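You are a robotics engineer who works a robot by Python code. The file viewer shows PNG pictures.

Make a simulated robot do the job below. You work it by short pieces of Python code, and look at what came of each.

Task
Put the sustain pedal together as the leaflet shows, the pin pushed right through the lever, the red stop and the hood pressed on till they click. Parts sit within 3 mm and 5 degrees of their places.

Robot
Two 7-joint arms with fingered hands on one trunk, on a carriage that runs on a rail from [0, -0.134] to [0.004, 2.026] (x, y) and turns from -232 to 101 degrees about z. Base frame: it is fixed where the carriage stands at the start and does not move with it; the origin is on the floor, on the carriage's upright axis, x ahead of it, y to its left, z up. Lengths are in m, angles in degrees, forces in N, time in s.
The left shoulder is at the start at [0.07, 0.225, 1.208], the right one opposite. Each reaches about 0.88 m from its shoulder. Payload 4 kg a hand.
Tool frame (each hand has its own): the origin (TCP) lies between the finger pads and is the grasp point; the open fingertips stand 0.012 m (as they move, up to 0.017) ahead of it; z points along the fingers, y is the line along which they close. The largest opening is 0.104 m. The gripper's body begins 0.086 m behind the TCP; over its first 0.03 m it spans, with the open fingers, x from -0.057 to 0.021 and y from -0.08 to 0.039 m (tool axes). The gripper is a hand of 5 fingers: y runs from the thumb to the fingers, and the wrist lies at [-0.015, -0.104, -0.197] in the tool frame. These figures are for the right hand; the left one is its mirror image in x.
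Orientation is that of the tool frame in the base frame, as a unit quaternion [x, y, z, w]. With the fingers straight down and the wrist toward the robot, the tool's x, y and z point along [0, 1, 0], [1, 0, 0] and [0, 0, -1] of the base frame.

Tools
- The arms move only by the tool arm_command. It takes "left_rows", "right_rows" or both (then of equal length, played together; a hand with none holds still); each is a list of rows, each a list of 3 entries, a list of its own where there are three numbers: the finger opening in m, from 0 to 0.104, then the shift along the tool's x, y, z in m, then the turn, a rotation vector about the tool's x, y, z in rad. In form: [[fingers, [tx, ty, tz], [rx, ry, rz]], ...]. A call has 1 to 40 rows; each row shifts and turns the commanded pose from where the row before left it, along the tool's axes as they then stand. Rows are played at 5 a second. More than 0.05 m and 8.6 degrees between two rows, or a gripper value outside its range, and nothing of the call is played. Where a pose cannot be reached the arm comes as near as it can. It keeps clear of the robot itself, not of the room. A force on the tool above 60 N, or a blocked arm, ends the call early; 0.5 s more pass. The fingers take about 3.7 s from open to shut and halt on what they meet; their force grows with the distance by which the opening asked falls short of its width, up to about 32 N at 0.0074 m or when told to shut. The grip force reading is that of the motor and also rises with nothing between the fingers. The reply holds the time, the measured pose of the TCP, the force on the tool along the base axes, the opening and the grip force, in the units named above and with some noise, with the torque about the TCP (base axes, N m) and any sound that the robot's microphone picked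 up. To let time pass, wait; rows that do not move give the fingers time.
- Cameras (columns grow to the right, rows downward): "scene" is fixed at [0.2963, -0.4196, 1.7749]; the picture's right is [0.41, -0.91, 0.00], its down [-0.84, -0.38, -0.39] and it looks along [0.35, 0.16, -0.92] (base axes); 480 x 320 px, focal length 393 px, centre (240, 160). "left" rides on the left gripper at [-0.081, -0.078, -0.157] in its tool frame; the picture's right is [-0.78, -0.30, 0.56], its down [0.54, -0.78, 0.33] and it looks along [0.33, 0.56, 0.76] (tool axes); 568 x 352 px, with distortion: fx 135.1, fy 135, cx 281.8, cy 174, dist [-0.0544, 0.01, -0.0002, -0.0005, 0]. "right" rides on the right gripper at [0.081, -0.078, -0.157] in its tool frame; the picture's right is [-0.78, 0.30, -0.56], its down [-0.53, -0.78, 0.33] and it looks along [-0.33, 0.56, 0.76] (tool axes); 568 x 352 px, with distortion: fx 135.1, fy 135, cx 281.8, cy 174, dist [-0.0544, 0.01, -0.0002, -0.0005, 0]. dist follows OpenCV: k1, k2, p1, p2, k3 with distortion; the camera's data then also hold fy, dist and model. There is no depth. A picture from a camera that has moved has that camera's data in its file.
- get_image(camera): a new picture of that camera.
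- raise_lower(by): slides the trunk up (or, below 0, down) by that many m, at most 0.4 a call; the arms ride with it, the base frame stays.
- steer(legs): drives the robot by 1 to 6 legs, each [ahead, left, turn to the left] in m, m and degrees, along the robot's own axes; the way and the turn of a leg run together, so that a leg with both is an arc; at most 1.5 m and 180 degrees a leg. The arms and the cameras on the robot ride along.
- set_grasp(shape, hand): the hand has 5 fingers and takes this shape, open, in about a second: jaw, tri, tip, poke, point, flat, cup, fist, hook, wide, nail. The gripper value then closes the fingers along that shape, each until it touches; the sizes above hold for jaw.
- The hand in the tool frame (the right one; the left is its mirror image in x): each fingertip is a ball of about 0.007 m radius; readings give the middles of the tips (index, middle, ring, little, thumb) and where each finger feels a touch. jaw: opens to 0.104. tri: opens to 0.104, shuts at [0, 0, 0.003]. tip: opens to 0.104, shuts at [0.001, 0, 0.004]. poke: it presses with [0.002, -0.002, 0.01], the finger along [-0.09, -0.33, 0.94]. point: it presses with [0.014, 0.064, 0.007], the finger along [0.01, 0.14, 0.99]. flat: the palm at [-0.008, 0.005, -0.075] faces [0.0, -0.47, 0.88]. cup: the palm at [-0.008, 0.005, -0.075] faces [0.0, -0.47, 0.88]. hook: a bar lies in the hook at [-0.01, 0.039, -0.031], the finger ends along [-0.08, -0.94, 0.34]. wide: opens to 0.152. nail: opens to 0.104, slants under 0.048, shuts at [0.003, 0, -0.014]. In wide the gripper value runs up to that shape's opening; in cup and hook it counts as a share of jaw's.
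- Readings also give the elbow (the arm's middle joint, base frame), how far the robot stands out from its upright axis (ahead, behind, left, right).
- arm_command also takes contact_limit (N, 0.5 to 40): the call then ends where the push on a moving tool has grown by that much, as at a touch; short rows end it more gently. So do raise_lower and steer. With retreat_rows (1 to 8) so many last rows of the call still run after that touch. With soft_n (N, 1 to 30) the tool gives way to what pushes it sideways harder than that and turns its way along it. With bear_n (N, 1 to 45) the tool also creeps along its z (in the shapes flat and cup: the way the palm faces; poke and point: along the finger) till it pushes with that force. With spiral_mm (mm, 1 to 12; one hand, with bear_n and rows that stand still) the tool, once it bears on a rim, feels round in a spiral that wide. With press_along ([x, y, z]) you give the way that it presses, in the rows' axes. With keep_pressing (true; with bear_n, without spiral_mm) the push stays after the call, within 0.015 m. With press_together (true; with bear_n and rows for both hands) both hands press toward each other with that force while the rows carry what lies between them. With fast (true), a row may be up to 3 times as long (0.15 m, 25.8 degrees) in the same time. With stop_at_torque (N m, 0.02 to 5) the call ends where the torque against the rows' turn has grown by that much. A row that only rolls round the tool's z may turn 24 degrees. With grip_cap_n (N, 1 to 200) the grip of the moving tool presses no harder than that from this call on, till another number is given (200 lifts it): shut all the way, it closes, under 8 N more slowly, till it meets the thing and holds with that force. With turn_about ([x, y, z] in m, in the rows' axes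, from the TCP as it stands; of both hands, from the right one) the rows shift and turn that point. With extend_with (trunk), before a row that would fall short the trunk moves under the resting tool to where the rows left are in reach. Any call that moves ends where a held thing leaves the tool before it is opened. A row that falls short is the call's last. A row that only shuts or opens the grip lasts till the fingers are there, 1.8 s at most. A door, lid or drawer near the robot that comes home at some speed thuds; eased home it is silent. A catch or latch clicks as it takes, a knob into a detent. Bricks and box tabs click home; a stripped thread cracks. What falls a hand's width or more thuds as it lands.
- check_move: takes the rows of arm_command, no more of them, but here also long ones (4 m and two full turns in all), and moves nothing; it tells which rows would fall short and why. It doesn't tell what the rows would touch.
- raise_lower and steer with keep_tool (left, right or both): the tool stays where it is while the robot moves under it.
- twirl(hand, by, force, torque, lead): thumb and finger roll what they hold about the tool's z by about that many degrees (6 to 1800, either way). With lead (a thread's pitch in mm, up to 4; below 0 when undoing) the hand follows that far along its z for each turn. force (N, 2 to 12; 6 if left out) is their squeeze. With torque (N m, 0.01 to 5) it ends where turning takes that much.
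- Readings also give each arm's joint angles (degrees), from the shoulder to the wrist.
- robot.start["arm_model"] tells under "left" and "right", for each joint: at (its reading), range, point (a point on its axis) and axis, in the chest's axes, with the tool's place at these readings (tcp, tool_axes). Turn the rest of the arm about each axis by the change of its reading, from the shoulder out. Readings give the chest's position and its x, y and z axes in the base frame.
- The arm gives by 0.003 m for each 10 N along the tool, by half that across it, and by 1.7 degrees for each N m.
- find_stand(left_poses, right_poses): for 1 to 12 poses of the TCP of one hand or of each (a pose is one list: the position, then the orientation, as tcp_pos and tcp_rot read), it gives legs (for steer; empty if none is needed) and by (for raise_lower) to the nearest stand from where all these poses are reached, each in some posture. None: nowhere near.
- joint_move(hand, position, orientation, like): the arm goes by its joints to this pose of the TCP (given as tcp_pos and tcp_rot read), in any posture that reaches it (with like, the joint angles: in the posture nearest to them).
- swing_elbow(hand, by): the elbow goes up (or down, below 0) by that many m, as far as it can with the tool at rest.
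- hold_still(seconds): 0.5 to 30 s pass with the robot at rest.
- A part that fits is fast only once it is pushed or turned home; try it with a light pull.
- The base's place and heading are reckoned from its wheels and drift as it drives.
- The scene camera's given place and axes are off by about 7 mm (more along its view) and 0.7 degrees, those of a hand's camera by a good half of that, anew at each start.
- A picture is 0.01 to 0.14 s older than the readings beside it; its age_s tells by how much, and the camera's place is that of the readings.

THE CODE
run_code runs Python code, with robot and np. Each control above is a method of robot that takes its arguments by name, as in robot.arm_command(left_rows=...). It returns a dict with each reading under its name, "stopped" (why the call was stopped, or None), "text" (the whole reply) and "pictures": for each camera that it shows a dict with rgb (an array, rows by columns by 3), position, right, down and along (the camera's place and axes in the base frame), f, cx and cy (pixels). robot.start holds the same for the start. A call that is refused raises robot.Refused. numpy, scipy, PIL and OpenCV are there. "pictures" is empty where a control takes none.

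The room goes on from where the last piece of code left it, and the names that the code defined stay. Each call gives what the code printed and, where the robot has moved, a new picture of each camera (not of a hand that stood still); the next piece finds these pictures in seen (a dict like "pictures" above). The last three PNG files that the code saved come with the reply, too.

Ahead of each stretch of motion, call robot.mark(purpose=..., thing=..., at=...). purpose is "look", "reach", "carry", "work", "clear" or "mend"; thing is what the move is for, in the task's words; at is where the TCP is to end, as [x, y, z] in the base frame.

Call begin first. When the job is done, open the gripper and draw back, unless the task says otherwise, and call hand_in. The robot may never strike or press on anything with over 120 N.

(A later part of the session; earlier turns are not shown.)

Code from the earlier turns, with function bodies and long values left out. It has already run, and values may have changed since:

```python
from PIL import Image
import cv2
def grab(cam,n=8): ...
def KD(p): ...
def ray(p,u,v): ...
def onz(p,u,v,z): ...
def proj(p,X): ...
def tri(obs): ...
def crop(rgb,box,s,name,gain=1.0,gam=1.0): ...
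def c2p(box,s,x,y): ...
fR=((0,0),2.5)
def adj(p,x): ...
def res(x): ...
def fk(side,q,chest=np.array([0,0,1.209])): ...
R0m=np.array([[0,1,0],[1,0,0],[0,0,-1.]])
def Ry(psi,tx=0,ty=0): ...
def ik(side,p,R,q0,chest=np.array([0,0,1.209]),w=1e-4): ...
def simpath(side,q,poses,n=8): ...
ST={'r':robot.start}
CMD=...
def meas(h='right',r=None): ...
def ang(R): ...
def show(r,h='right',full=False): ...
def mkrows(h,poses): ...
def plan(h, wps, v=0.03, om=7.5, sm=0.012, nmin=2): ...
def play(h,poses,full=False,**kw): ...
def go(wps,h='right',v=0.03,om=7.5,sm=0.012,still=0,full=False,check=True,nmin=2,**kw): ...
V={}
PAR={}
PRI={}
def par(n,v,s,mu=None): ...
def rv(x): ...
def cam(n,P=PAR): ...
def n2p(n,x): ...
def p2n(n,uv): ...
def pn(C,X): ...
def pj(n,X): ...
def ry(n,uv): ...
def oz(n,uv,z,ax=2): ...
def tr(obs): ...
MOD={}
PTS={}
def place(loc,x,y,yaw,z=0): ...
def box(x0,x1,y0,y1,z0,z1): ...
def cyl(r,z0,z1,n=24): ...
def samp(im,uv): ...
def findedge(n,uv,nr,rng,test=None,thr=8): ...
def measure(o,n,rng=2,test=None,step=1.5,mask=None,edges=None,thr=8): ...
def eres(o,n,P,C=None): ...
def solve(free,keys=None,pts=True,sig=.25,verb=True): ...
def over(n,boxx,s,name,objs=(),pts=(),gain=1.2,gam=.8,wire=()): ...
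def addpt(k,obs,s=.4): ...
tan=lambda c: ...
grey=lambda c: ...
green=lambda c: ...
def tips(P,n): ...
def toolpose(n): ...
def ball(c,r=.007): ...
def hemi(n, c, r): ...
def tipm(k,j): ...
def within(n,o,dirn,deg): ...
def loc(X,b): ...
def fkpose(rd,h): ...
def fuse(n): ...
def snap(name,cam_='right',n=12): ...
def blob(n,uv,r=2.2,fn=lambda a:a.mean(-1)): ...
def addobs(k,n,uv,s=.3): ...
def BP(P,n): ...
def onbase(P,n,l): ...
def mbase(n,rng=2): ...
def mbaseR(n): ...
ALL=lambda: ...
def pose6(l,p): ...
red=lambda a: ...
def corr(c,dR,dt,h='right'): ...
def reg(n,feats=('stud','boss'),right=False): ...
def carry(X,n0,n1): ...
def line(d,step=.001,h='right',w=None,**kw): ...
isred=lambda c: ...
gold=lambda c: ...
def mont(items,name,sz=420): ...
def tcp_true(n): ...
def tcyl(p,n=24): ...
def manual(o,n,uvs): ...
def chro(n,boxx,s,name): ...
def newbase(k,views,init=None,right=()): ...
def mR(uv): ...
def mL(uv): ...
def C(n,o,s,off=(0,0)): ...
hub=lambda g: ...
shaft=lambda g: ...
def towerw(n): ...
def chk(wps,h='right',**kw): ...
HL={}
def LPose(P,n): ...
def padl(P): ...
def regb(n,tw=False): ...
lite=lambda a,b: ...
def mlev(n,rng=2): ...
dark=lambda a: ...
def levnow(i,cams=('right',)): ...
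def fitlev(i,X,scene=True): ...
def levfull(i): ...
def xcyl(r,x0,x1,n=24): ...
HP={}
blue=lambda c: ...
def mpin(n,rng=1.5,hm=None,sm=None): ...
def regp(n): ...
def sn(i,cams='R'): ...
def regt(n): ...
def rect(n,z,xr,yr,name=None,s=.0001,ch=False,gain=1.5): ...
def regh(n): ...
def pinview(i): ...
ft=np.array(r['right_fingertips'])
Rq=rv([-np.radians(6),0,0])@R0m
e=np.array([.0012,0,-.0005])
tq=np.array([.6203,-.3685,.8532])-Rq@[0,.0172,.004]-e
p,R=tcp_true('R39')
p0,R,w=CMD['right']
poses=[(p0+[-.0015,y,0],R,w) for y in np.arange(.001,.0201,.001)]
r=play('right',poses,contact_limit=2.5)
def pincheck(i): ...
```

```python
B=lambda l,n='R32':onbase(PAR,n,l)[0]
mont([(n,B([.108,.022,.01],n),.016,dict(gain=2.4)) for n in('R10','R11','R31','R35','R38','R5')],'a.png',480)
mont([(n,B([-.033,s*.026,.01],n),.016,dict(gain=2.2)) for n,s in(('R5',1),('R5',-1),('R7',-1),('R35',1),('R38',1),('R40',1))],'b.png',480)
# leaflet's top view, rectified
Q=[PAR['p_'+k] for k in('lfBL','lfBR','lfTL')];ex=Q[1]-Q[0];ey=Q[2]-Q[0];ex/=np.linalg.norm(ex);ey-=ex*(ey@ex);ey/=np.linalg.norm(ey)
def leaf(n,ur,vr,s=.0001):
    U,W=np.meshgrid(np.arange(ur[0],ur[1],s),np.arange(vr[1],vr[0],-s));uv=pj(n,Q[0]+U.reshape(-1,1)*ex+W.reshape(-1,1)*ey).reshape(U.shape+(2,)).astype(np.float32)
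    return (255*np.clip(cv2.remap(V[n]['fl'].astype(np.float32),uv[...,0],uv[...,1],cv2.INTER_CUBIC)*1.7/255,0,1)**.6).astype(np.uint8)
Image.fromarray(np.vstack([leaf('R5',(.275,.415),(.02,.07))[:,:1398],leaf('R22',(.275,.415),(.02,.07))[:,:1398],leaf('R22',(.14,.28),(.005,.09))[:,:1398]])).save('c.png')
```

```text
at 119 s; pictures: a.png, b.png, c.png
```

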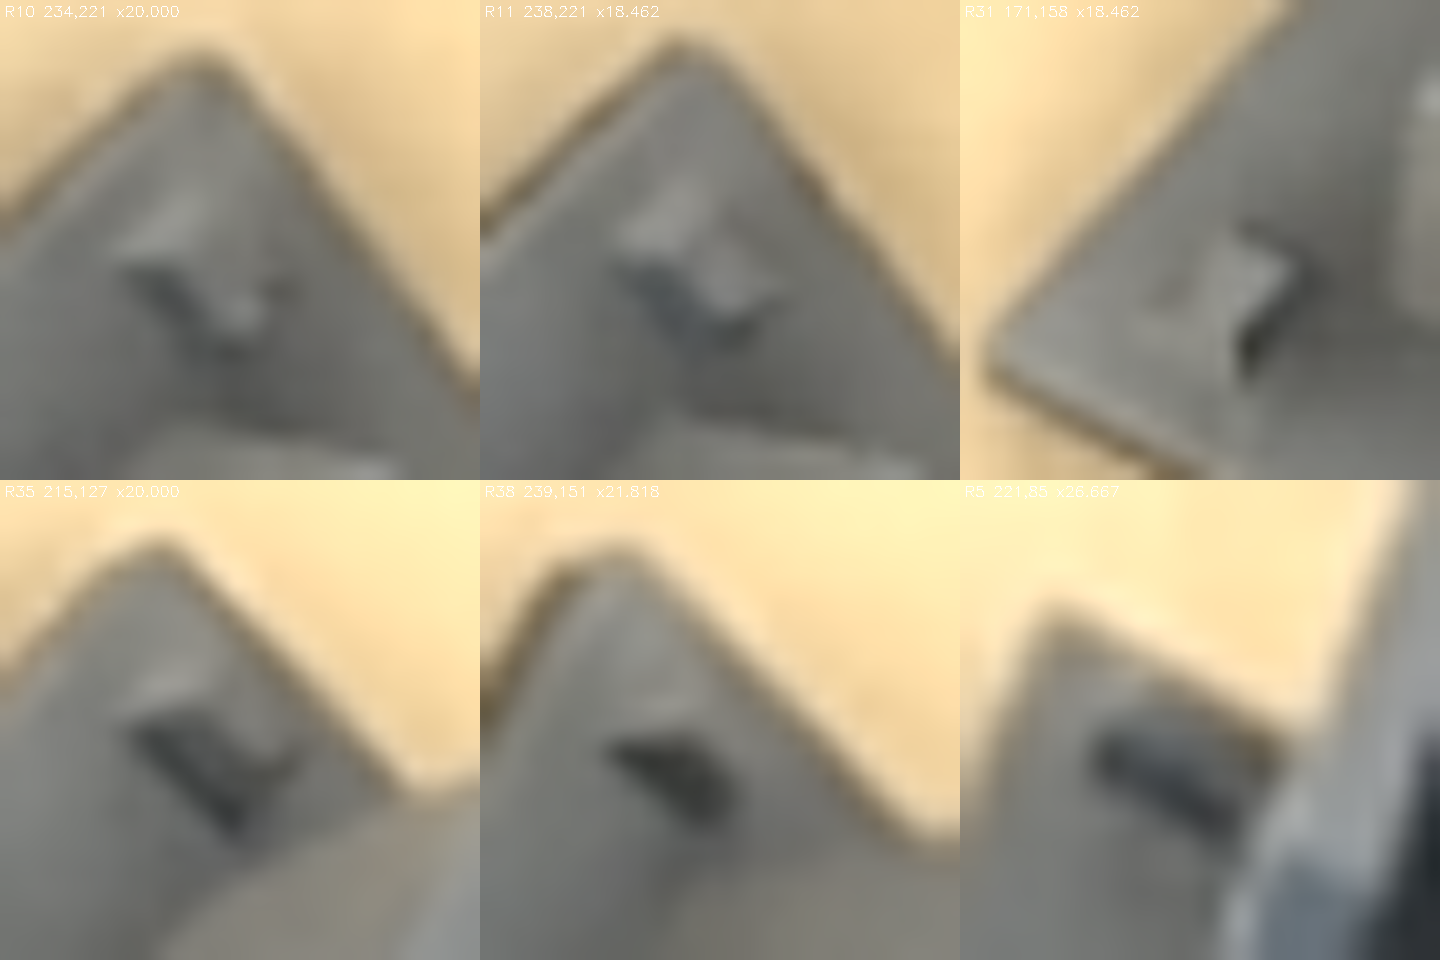

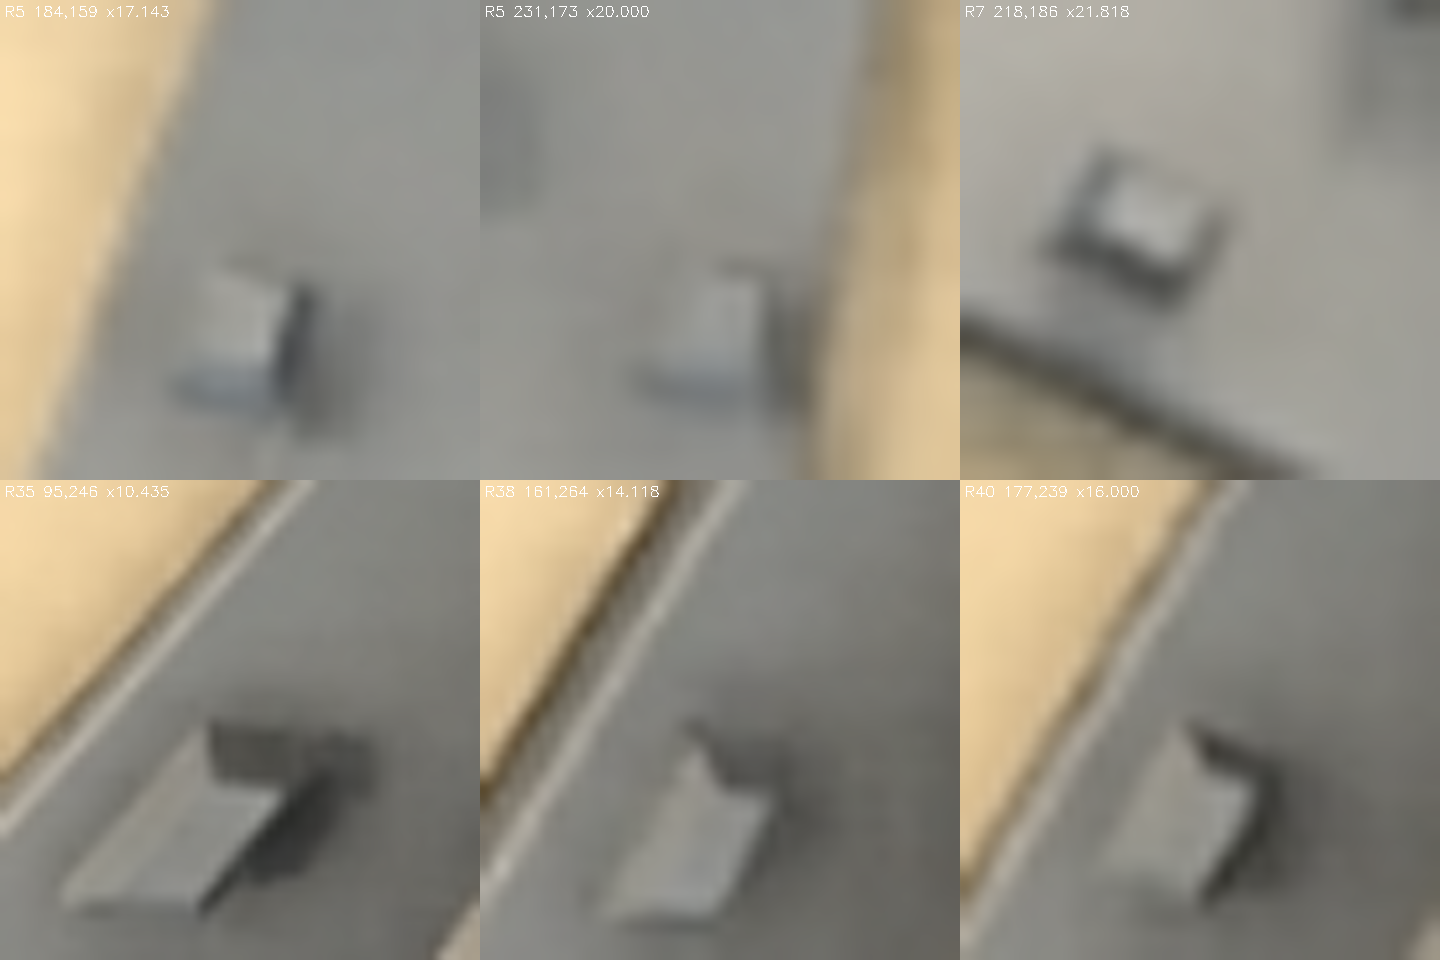

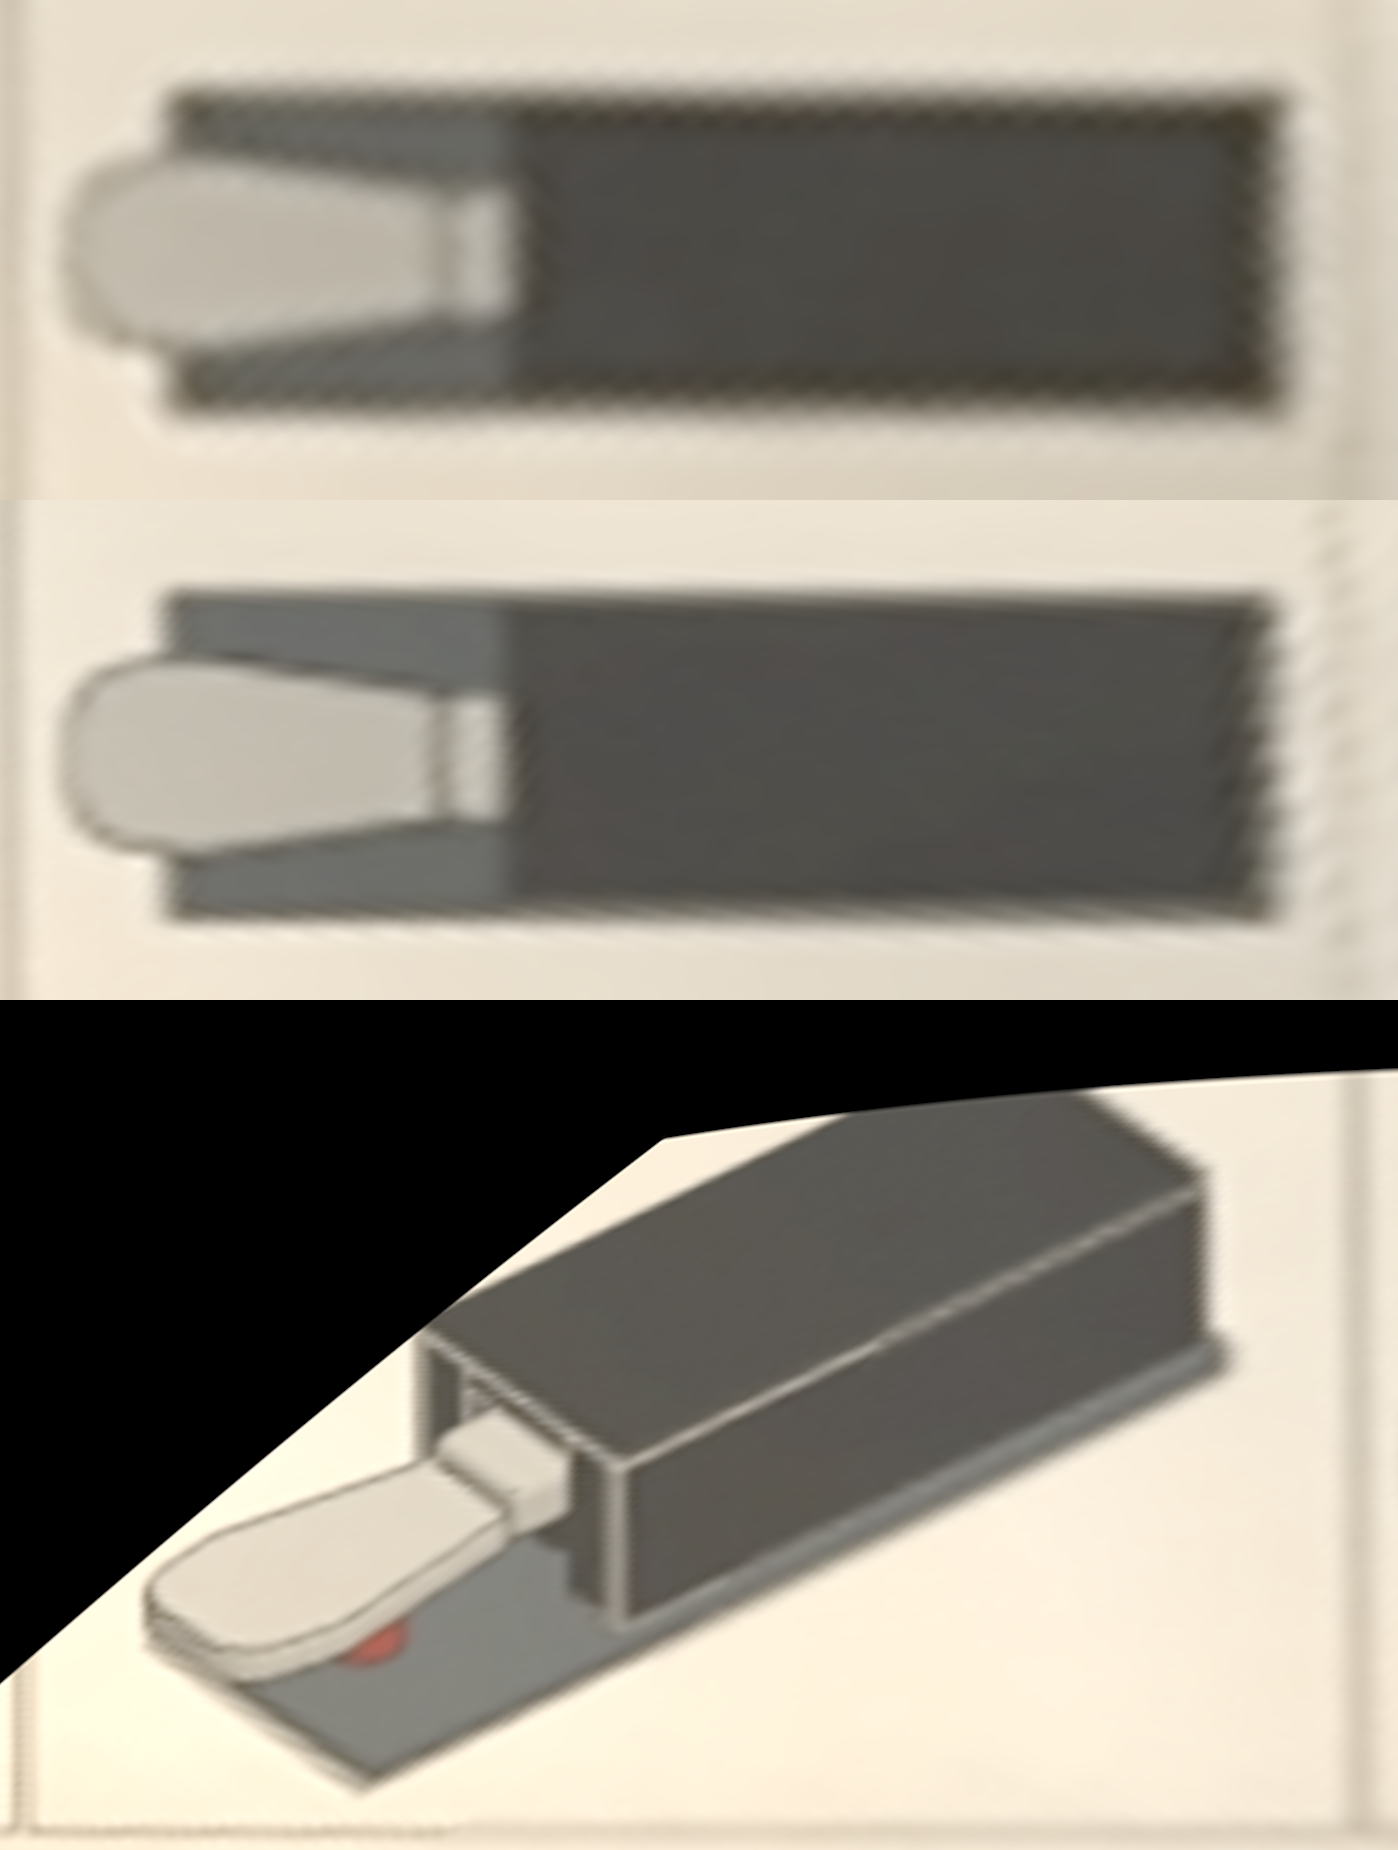

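```python
par('blk',[-.037,.107,.025,.004,.004,.005,.001],[.004,.004,.003,.001,.001,.002,.0007]) # xf,xr,y,hx,hy,h,taper
def bpt(g,which,sy,ax,ay,top):
    t=g[6]*top;return [g[which]+ax*(g[3]-t),sy*(g[2]+ay*(g[4]-t)),.0063+top*g[5]]
f35=C('R35',(95,246),10.435,(0,480));f38=C('R38',(161,264),14.118,(480,480));f40=C('R40',(177,239),16,(960,480));f5=C('R5',(184,159),17.143);f7=C('R7',(218,186),21.818,(960,0))
g35=C('R35',(215,127),20,(0,480));g38=C('R38',(239,151),21.818,(480,480));g31=C('R31',(171,158),18.462,(960,0));g10=C('R10',(234,221),20);g11=C('R11',(238,221),18.462,(480,0))
BO=[((0,1,1,1,1),[f35(213,780),f38(722,788),f40(1205,770)]),((0,1,1,-1,1),[f35(285,790),f38(775,796),f40(1262,782),f5(292,285)]),((0,1,-1,-1,1),[f35(195,903),f38(712,915),f40(1205,875),f5(268,368)]),
((0,1,1,1,0),[f35(203,728),f38(690,738),f40(1180,728)]),((0,1,-1,1,0),[f35(55,905),f38(600,915),f40(1095,870),f5(168,385)]),((0,1,-1,-1,0),[f5(280,420),f40(1200,908)]),
((0,-1,-1,1,0),[f7(1038,252)]),((0,-1,1,1,0),[f7(1175,312)]),((0,-1,-1,1,1),[f7(1095,222)]),((0,-1,1,1,1),[f7(1180,265)]),
((1,1,-1,1,0),[g35(115,735),g38(605,748),g10(112,258),g11(612,255),g31(1238,385)]),((1,1,-1,-1,0),[g35(240,840),g38(715,830),g11(700,355),g31(1305,305)]),((1,1,-1,1,1),[g35(190,705),g38(690,730),g31(1238,325),g11(680,262)]),
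((1,1,-1,-1,1),[g31(1292,262),g10(235,342),g11(728,318)]),((1,1,1,-1,1),[g31(1235,235),g11(775,288)]),((1,1,1,1,0),[g31(1135,325),g11(690,175),g10(195,185)])]
for i,(a,o) in enumerate(BO):PTS['k%d'%i]=(lambda P,n,a=a:onbase(P,n,bpt(P['blk'],*a)),[(n,p2n(n,uv)[0],.6) for n,uv in o])
solve(['blk'],[],pts=['k%d'%i for i in range(len(BO))]);print('middle',PAR['blk'][:2].mean())
hd=PAR['hood'];Rh=Ry(-90+np.degrees(hd[2]));p0,R,w=CMD['right']
for z in(.85,):
    chk([(p0+[0,-.01,0],R,.09),(p0+[0,-.03,.04],R,None),([hd[0],hd[1],.895],Rh,None),([hd[0],hd[1],z],None,None),([hd[0],hd[1],z+.05],None,None),([.576,-.32,z+.05],Ry(-90),None),([.576,-.32,z+.006],None,None)])
print(hd,np.r_[hd[:2],.85]+Rh@[0.01,.074,0])
```

```text
blk [-0.0381  0.1063  0.0244  0.0041  0.0033  0.0062  0.0012] +- [0.0001 0.0002 0.0001 0.0001 0.0001 0.0004 0.0001]
middle 0.03407052992735891
14 every row is in reach
[ 0.59161967 -0.50545595 -0.24557823  0.15647666  0.06362115  0.04178525] [ 0.58332896 -0.57966689  0.85      ]
at 119 s; pictures: scene
```

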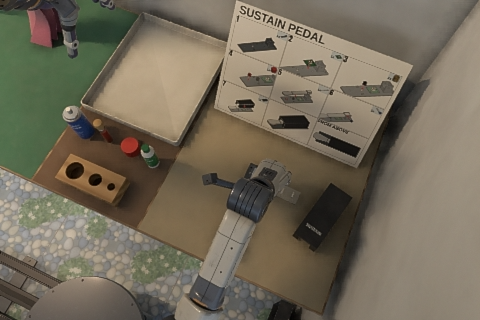

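```python
for w_,s_ in((0,1),(0,-1),(1,1)):
    PAR['blk']=PRI['blk'][0].copy();solve(['blk'],[],pts=['k%d'%i for i,(a,o) in enumerate(BO) if a[0]==w_ and a[1]==s_])
zb=PAR['zt'][0]+.0063
Image.fromarray(np.vstack([np.hstack([rect(n,zb,(.635,.665),(-.31,-.28),gain=2.4,s=.000065)[:460,:460] for n in('R11','R31','R35')]),np.hstack([rect(n,zb,(.49,.52),(-.31,-.28),gain=2.4,s=.000065)[:460,:460] for n in('R5','R35','R38')])])).save('a.png')
hd=PAR['hood'];c=place([[-.078,0,.02]],*hd[:3],PAR['zt'][0])[0]
mont([(n,c,.045,dict(gain=3.,objs=['hood'])) for n in('S0','R1','R35','R40')],'b.png',600)
a=leaf('R22',(.275,.415),(.02,.07)).mean(-1);print([(i,int(v)) for i,v in zip(range(140,1320,1),a[115:145].mean(0)[140:1320]) if i%5==0 and(i<195 or 485<i<540 or i>1245)])
```

```text
blk [-0.0381  0.107   0.0245  0.0042  0.0031  0.006   0.0013] +- [0.0001 0.004  0.0001 0.0001 0.0001 0.0005 0.0002]
blk [-0.0379  0.107   0.0244  0.0043  0.0039  0.0052  0.0013] +- [0.0004 0.004  0.001  0.0004 0.0009 0.0016 0.0004]
blk [-0.037   0.106   0.0232  0.0032  0.0042  0.0057  0.0013] +- [0.004  0.0002 0.0002 0.0002 0.0002 0.0007 0.0002]
[(140, 230), (145, 224), (150, 214), (155, 197), (160, 179), (165, 159), (170, 140), (175, 125), (180, 114), (185, 108), (190, 107), (490, 103), (495, 99), (500, 94), (505, 90), (510, 85), (515, 81), (520, 79), (525, 77), (530, 77), (535, 78), (1250, 85), (1255, 92), (1260, 102), (1265, 118), (1270, 136), (1275, 155), (1280, 173), (1285, 190), (1290, 204), (1295, 214), (1300, 219), (1305, 220), (1310, 218), (1315, 216)]
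at 119 s; pictures: a.png, b.png
```

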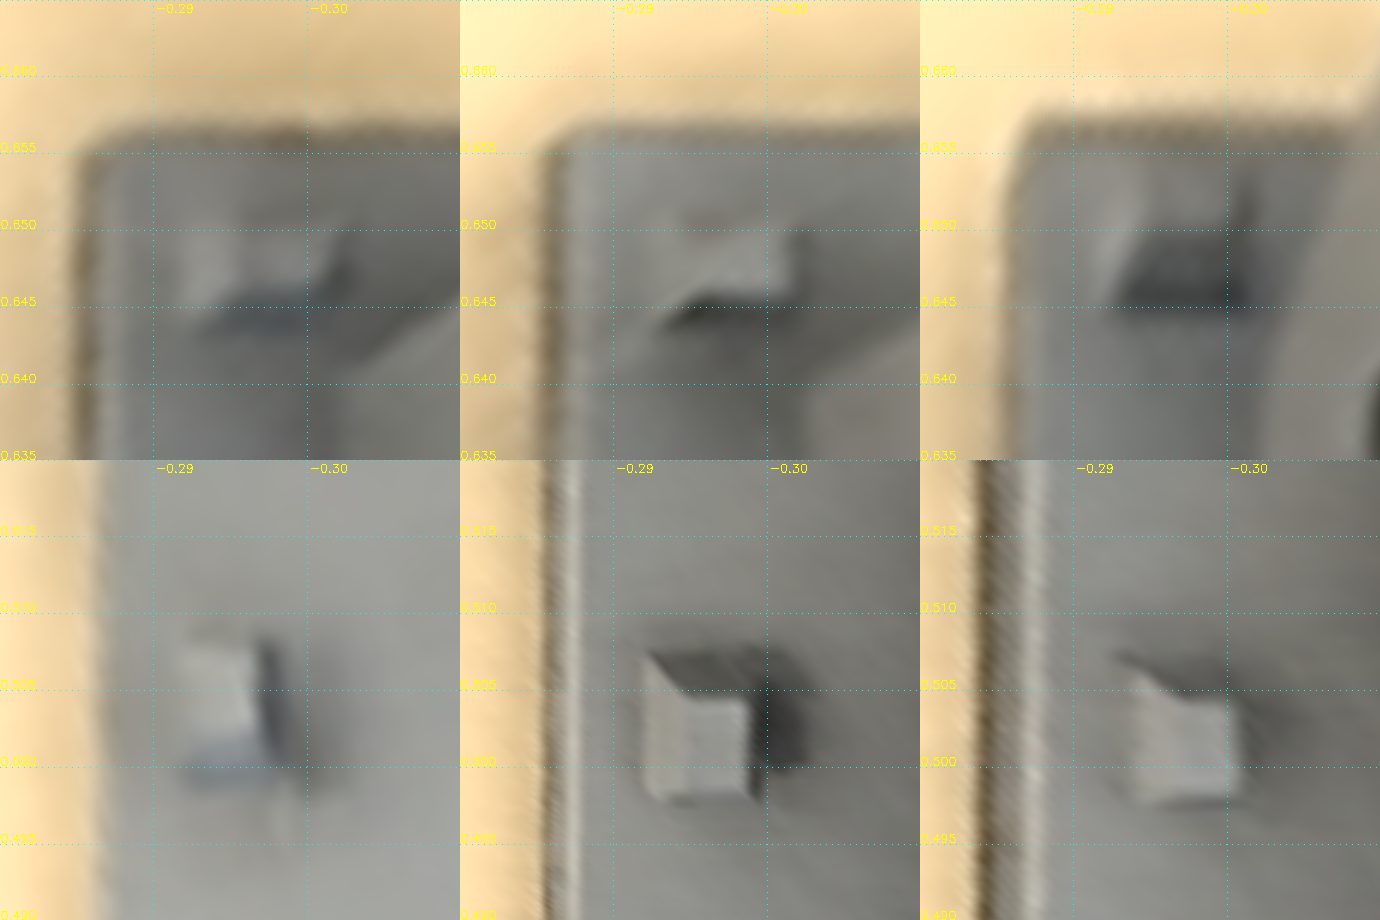

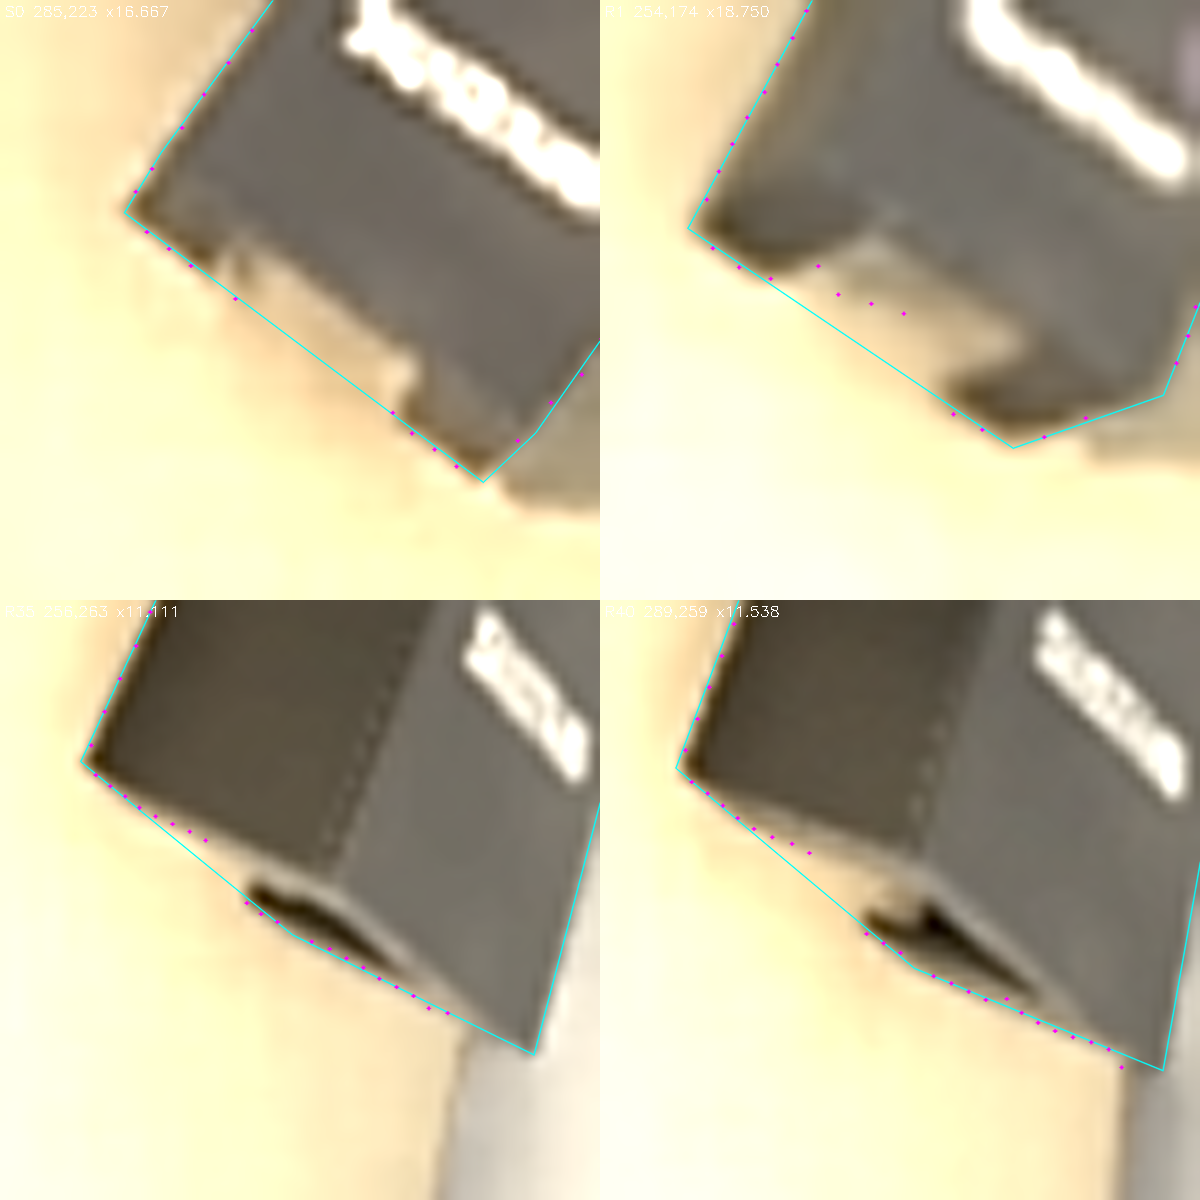

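```python
print('window corner',tr([('R0',c2p(*fR,603,637)),('R1',(269,293)),('R2',(287,293)),('R3',(311,331))]))
for n,uvs in(('R20',[(267,10),(267,50)]),('R22',[(203,5),(214,50)]),('R35',[(560,80),(470,110)]),('R0',[(438,1),(360,72)])):
    for uv in uvs:
        c,d=ry(n,uv);print(n,[(x,round(float(c[1]+(x-c[0])*d[1]/d[0]),3)) for x in(.93,.96,1.0,1.04)])
crop(V['R22']['fl'],(180,0,400,200),6,'a.png',1.8,.8)
for uv in[(240,74),(306,128)]:print(oz('R22',uv,PAR['zt'][0]))
```

```text
window corner (array([ 0.2566, -0.596 ,  0.7353]), [('R0', 0.4, 0.8), ('R1', -0.5, -1.5), ('R2', 0.5, -1.4), ('R3', -0.3, 2.6)])
R20 [(0.93, -1.007), (0.96, -1.112), (1.0, -1.252), (1.04, -1.392)]
R20 [(0.93, -1.369), (0.96, -1.519), (1.0, -1.718), (1.04, -1.918)]
R22 [(0.93, -0.771), (0.96, -0.82), (1.0, -0.886), (1.04, -0.952)]
R22 [(0.93, -0.877), (0.96, -0.937), (1.0, -1.016), (1.04, -1.095)]
R35 [(0.93, -0.547), (0.96, -0.57), (1.0, -0.599), (1.04, -0.629)]
R35 [(0.93, -0.561), (0.96, -0.584), (1.0, -0.615), (1.04, -0.646)]
R0 [(0.93, -0.584), (0.96, -0.593), (1.0, -0.604), (1.04, -0.616)]
R0 [(0.93, -0.586), (0.96, -0.595), (1.0, -0.607), (1.04, -0.618)]
[ 0.70834688 -0.57753269  0.82065959]
[ 0.48854486 -0.59195098  0.82065959]
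at 119 s; pictures: a.png
```

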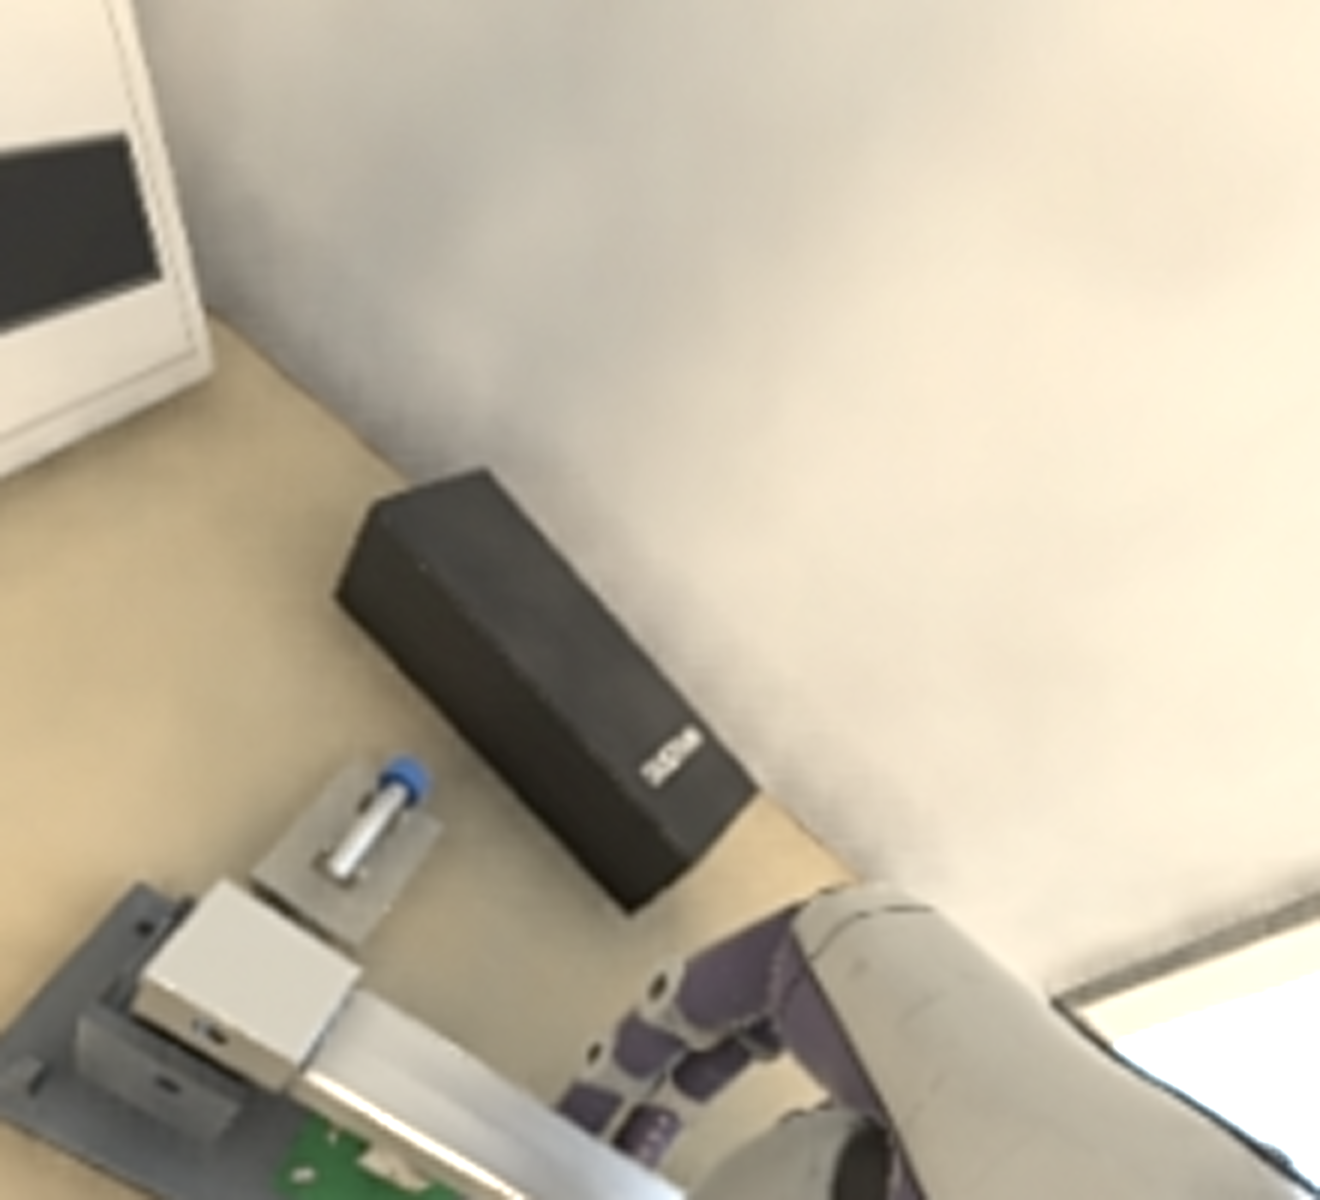

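```python
p0,R,w=CMD['right']
robot.mark(purpose='clear',thing='pin',at=(p0+[0,-.03,.04]).tolist())
r=go([(p0+[0,-.01,0.001],R,None),(p0+[0,-.03,.04],Ry(-5),.05)],v=.012,sm=.004)
gh=np.array([hd[0],hd[1],.852])
robot.mark(purpose='reach',thing='hood',at=gh.tolist())
show(robot.set_grasp(shape='tri',hand='right'))
r=go([(gh+[0,0,.045],Rh,.082),(gh+[0,0,.028],Rh,.082)],v=.015)
sn(41,'RLS');regt('R41');regt('L41');e=tcp_true('R41')[0]-CMD['right'][0];print(e,r['right_fingertips'],r['right_joint angles'])
over('R41',(130,110,370,352),5,'a.png',['hood','base'],gain=1.7)
par('pF',[.6202,-.3385,.8532,np.pi/2,0,0],[.0005,.004,.0005,.01,.01,1e-4])
for n in('R41','S41','L41'):HP[n]='pF'
mont([(n,[.62,-.325,.853],.035,dict(gain=1.8,objs=['phead','pshaft'])) for n in('R41','S41','L41')],'b.png',480)
```

```text
t 121.2 stop None pos [ 0.6018 -0.3818  0.8957] zyx [-4.78  0.09 -0.24] F [-0.5, 0.6, 0.3] T [0.0, -0.01, -0.01] w 0.0499 ff 0.1 elb [0.2089, -0.3369, 0.9584]
    right joints allow a turn about the tool's z of: [150.0, -100.0]
    stops so far: 1
t 122.1 stop None pos [ 0.6018 -0.3817  0.8957] zyx [-4.78  0.09 -0.24] F [0.3, -0.4, -0.5] T [-0.02, 0.01, 0.01] w 0.0997 ff 0.1 elb [0.2089, -0.3369, 0.9584]
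    stops so far: 1
t 125.9 stop None pos [ 0.594  -0.5062  0.8809] zyx [-103.78   -0.11   -0.01] F [-0.1, 0.1, -0.2] T [0.02, -0.03, 0.03] w 0.0814 ff 0.1 elb [0.3112, -0.2871, 1.012]
    right joints allow a turn about the tool's z of: [30.0, -150.0]
    stops so far: 1
R41 [ 0.0001  0.0004 -0.0003  0.0006 -0.0002 -0.0001]
L41 [ 0.0004 -0.0002  0.0001 -0.0009 -0.0014  0.0003]
[0.00242514 0.00055441 0.00046813] [[0.0085, 0.0474, 0.0036], [-0.0084, 0.0484, 0.0044], [-0.0246, -0.0066, -0.0564], [-0.0355, -0.0078, -0.062], [0.0002, -0.0491, 0.003]] [46.7, 22.6, 9.3, 55.9, -28.7, -98.7, 75.1]
at 126 s; pictures: scene, right, a.png, b.png
```

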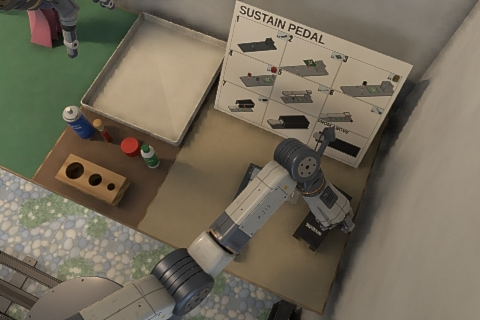

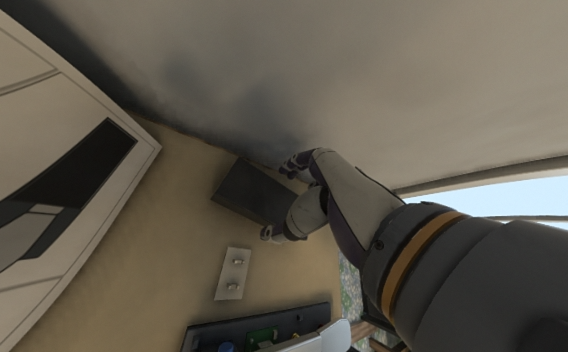

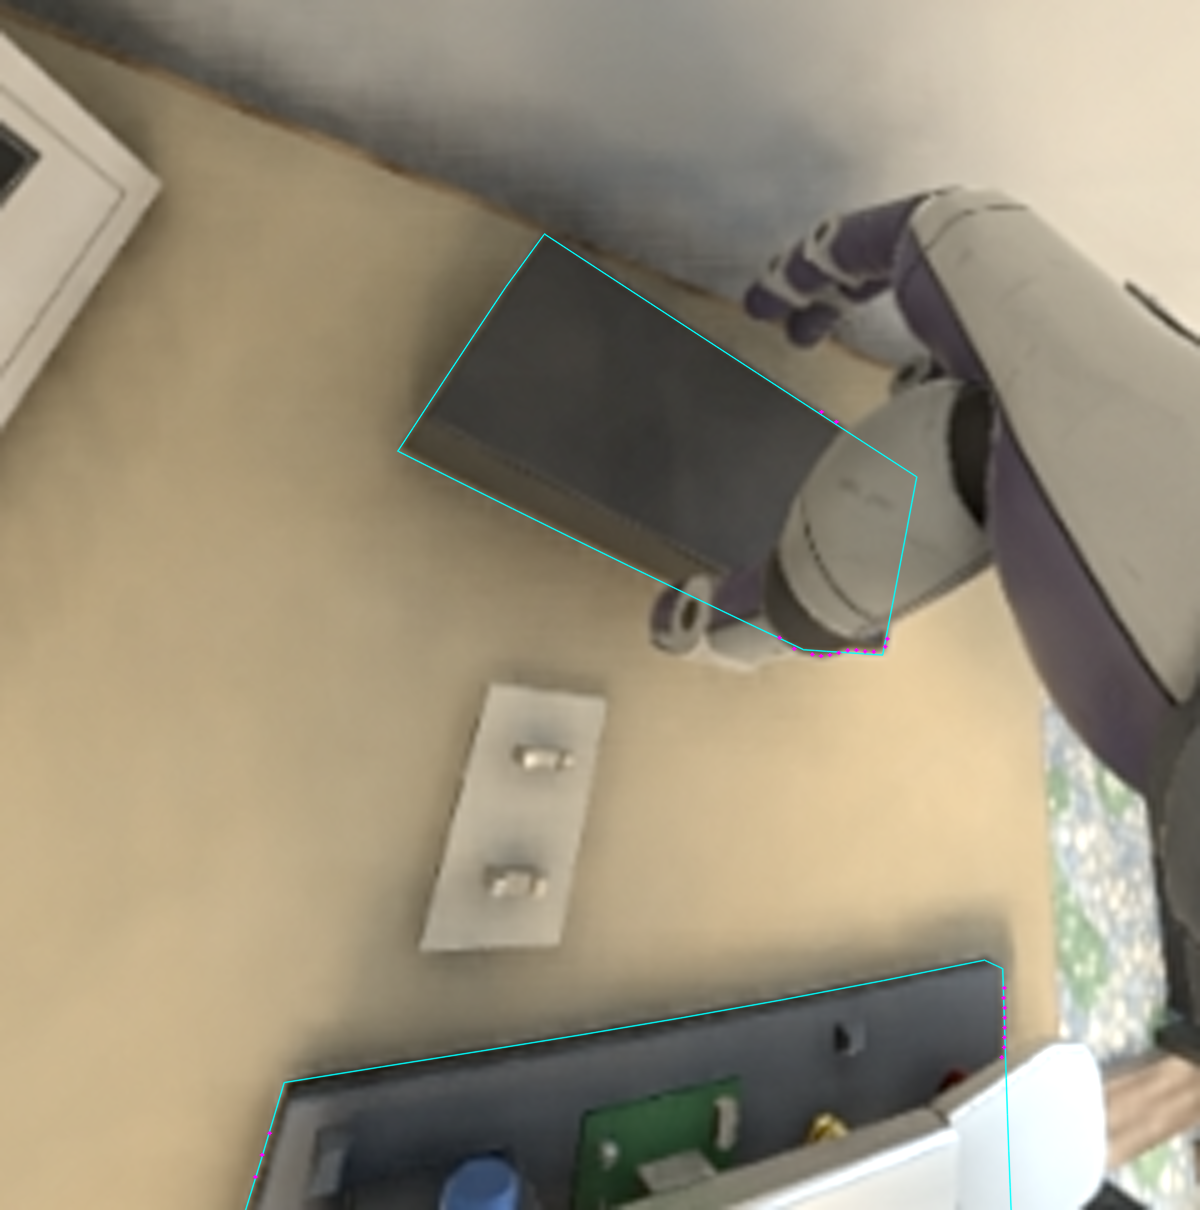

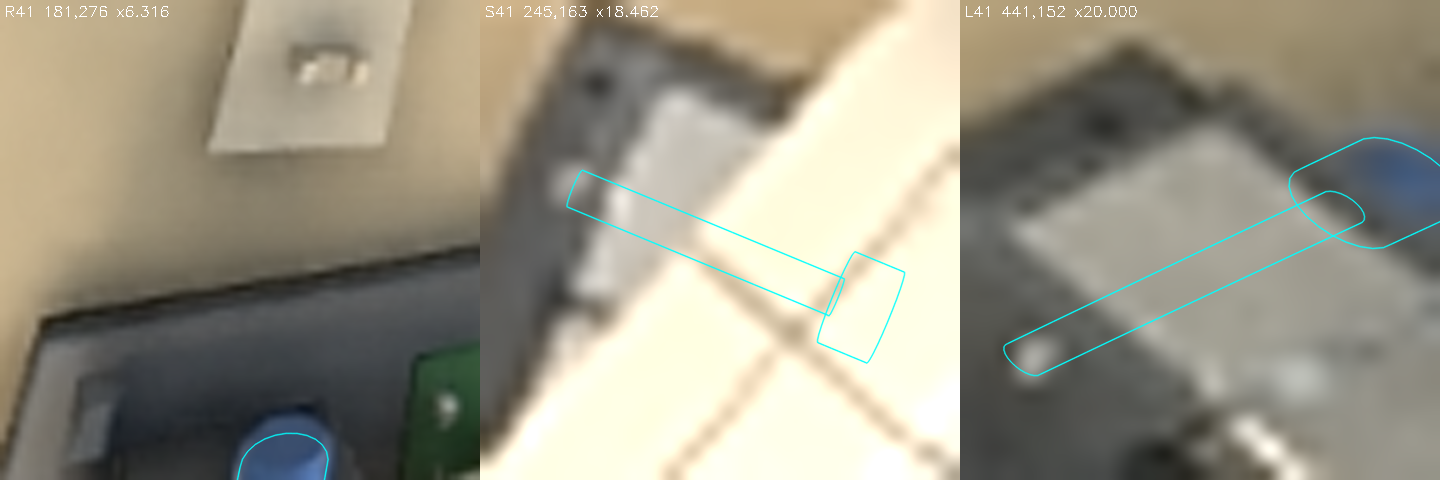

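```python
t=gh-np.r_[e[:2],0]
r=go([(t,Rh,None)],v=.005,contact_limit=3)
sn(42,'R')
def mhood(o,n,rng=2,mask=None): return measure(o,n,rng,lambda a,b:a.max()<60 and b.mean()>a.mean()*1.25 and b[0]>b[2]*1.2,mask=mask,thr=4)
for it in range(2):
    mhood('hood','R42',mask=lambda uv:uv[0]<275 or(uv[1]<192 and uv[0]<285));mbase('R42');solve(['v_R42'],[('hood','R42'),('base','R42')],pts=False,verb=False)
print(PAR['v_R42'].round(4),tcp_true('R42')[0])
p,R,w=CMD['right']
r=play('right',[(p,R,0.)]*2,grip_cap_n=22);print(r['right_fingertips'])
sn(43,'R')
over('R43',(170,110,370,352),5,'a.png',[carry(MOD['hood'](PAR,0),'R42','R43')],gain=1.9)
```

```text
t 127.8 stop None pos [ 0.5905 -0.5039  0.8523] zyx [-103.78   -0.11   -0.01] F [0.9, 0.1, 0.1] T [0.03, 0.0, 0.0] w 0.0814 ff 0.1 elb [0.307, -0.2828, 0.9992]
    right joints allow a turn about the tool's z of: [30.0, -150.0]
    stops so far: 1
[ 0.0006  0.0007 -0.0003  0.0008 -0.001   0.0007] [ 0.59164491 -0.50407259  0.85195342]
t 129.8 stop None pos [ 0.5905 -0.5039  0.8525] zyx [-103.78   -0.11   -0.01] F [0.1, 0.6, -0.4] T [0.03, -0.02, -0.02] w 0.0547 ff 22.0 elb [0.307, -0.2828, 0.9992]
    left_mean force: [0.03, 0.02, -0.06]
    right_mean force: [-0.07, -0.03, 0.07]
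    right_touch: [[0.0088, 0.0332, 0.0041], [-0.0081, 0.0333, 0.0041], -, -, [-0.0007, -0.031, 0.0032]]
    right joints allow a turn about the tool's z of: [30.0, -150.0]
    stops so far: 1
[[0.0094, 0.0371, 0.0044], [-0.0077, 0.0371, 0.0033], [-0.0253, -0.0071, -0.0614], [-0.0357, -0.0067, -0.0685], [-0.0004, -0.0365, 0.003]]
at 130 s; pictures: scene, right, a.png
```

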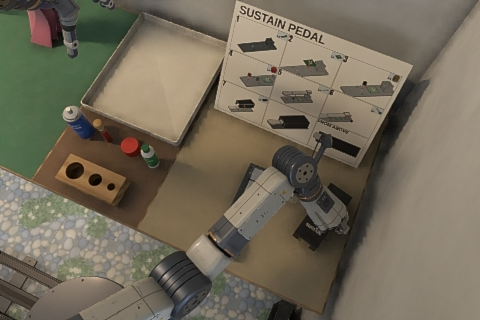

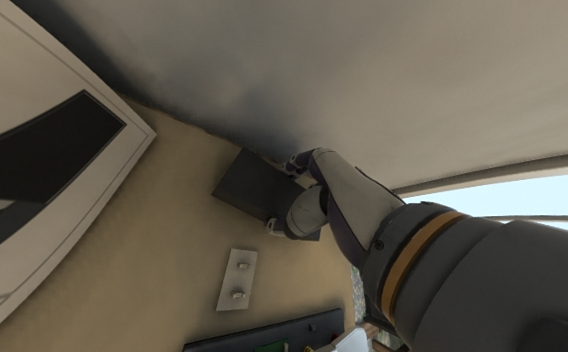

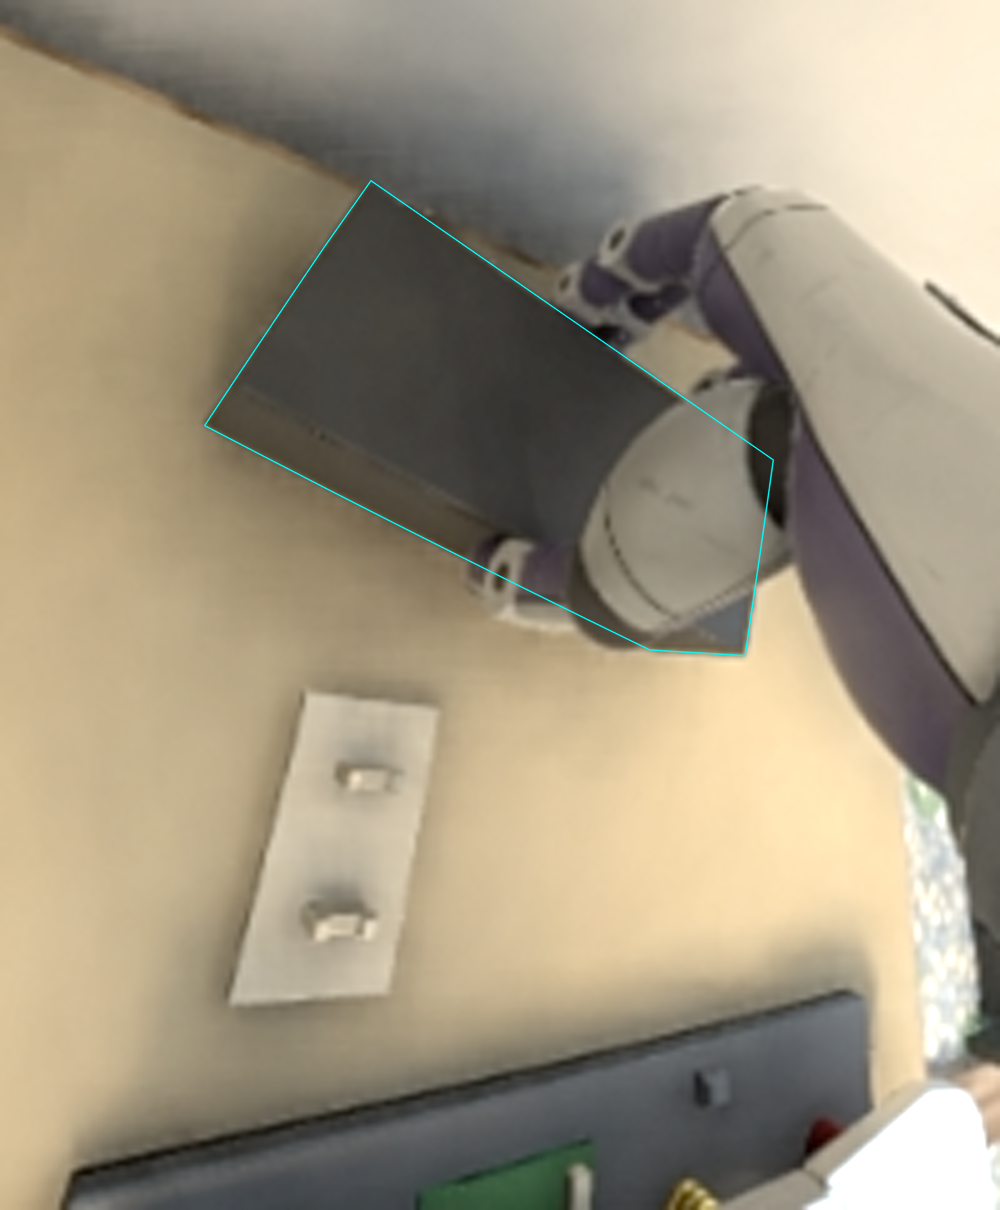

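```python
p0,R,w=CMD['right'];b=PAR['b20'];ht=onbase(PAR,'R43',[.0334,0,0])[0];print(ht)
hc0=np.array([hd[0],hd[1],.85])
pH,RH=corr(hc0,rv([0,0,b[2]-hd[2]]),[ht[0]-hd[0],ht[1]-hd[1]+.0005,.053])
robot.mark(purpose='carry',thing='hood',at=(pH+[0,0,-.046]).tolist())
r=go([(p0+[0,0.003,.04],R,None),(np.r_[.58,-.425,pH[2]+.003],Ry(-96),None)],v=.018,sm=.012)
sn(44,'R')
HL['R44']='hF'
for it in range(2):
    mbase('R44',2.5);measure('hubtop','R44',2,lambda a,b:a.mean()>b.mean()+12,step=1);solve(['v_R44'],[('base','R44'),('hubtop','R44')],pts=False,verb=False)
print(PAR['v_R44'].round(4),cam('R44')[0])
Image.fromarray(rect('R44',.8532,(.596,.65),(-.36,-.28),gain=2.0,s=.00007)).save('a.png')
crop(V['R44']['fl'],(160,200,360,330),7,'b.png',1.7,.8)
```

```text
[ 0.57469058 -0.32007591  0.82065959]
t 132.0 stop None pos [ 0.5813 -0.4238  0.9072] zyx [-95.96   0.01  -0.11] F [-0.3, -0.2, -0.9] T [-0.03, -0.02, -0.01] w 0.0548 ff 21.5 elb [0.2909, -0.2615, 0.9742]
    right_touch: [[0.0088, 0.0334, 0.0038], [-0.008, 0.0334, 0.0041], -, -, [-0.0002, -0.0311, 0.0026]]
    right joints allow a turn about the tool's z of: [70.0, -190.0]
    stops so far: 1
[ 0.0007 -0.001   0.0009  0.0023  0.0008 -0.0034] [ 0.67077823 -0.35649911  1.06669344]
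at 132 s; pictures: scene, right, a.png, b.png
```

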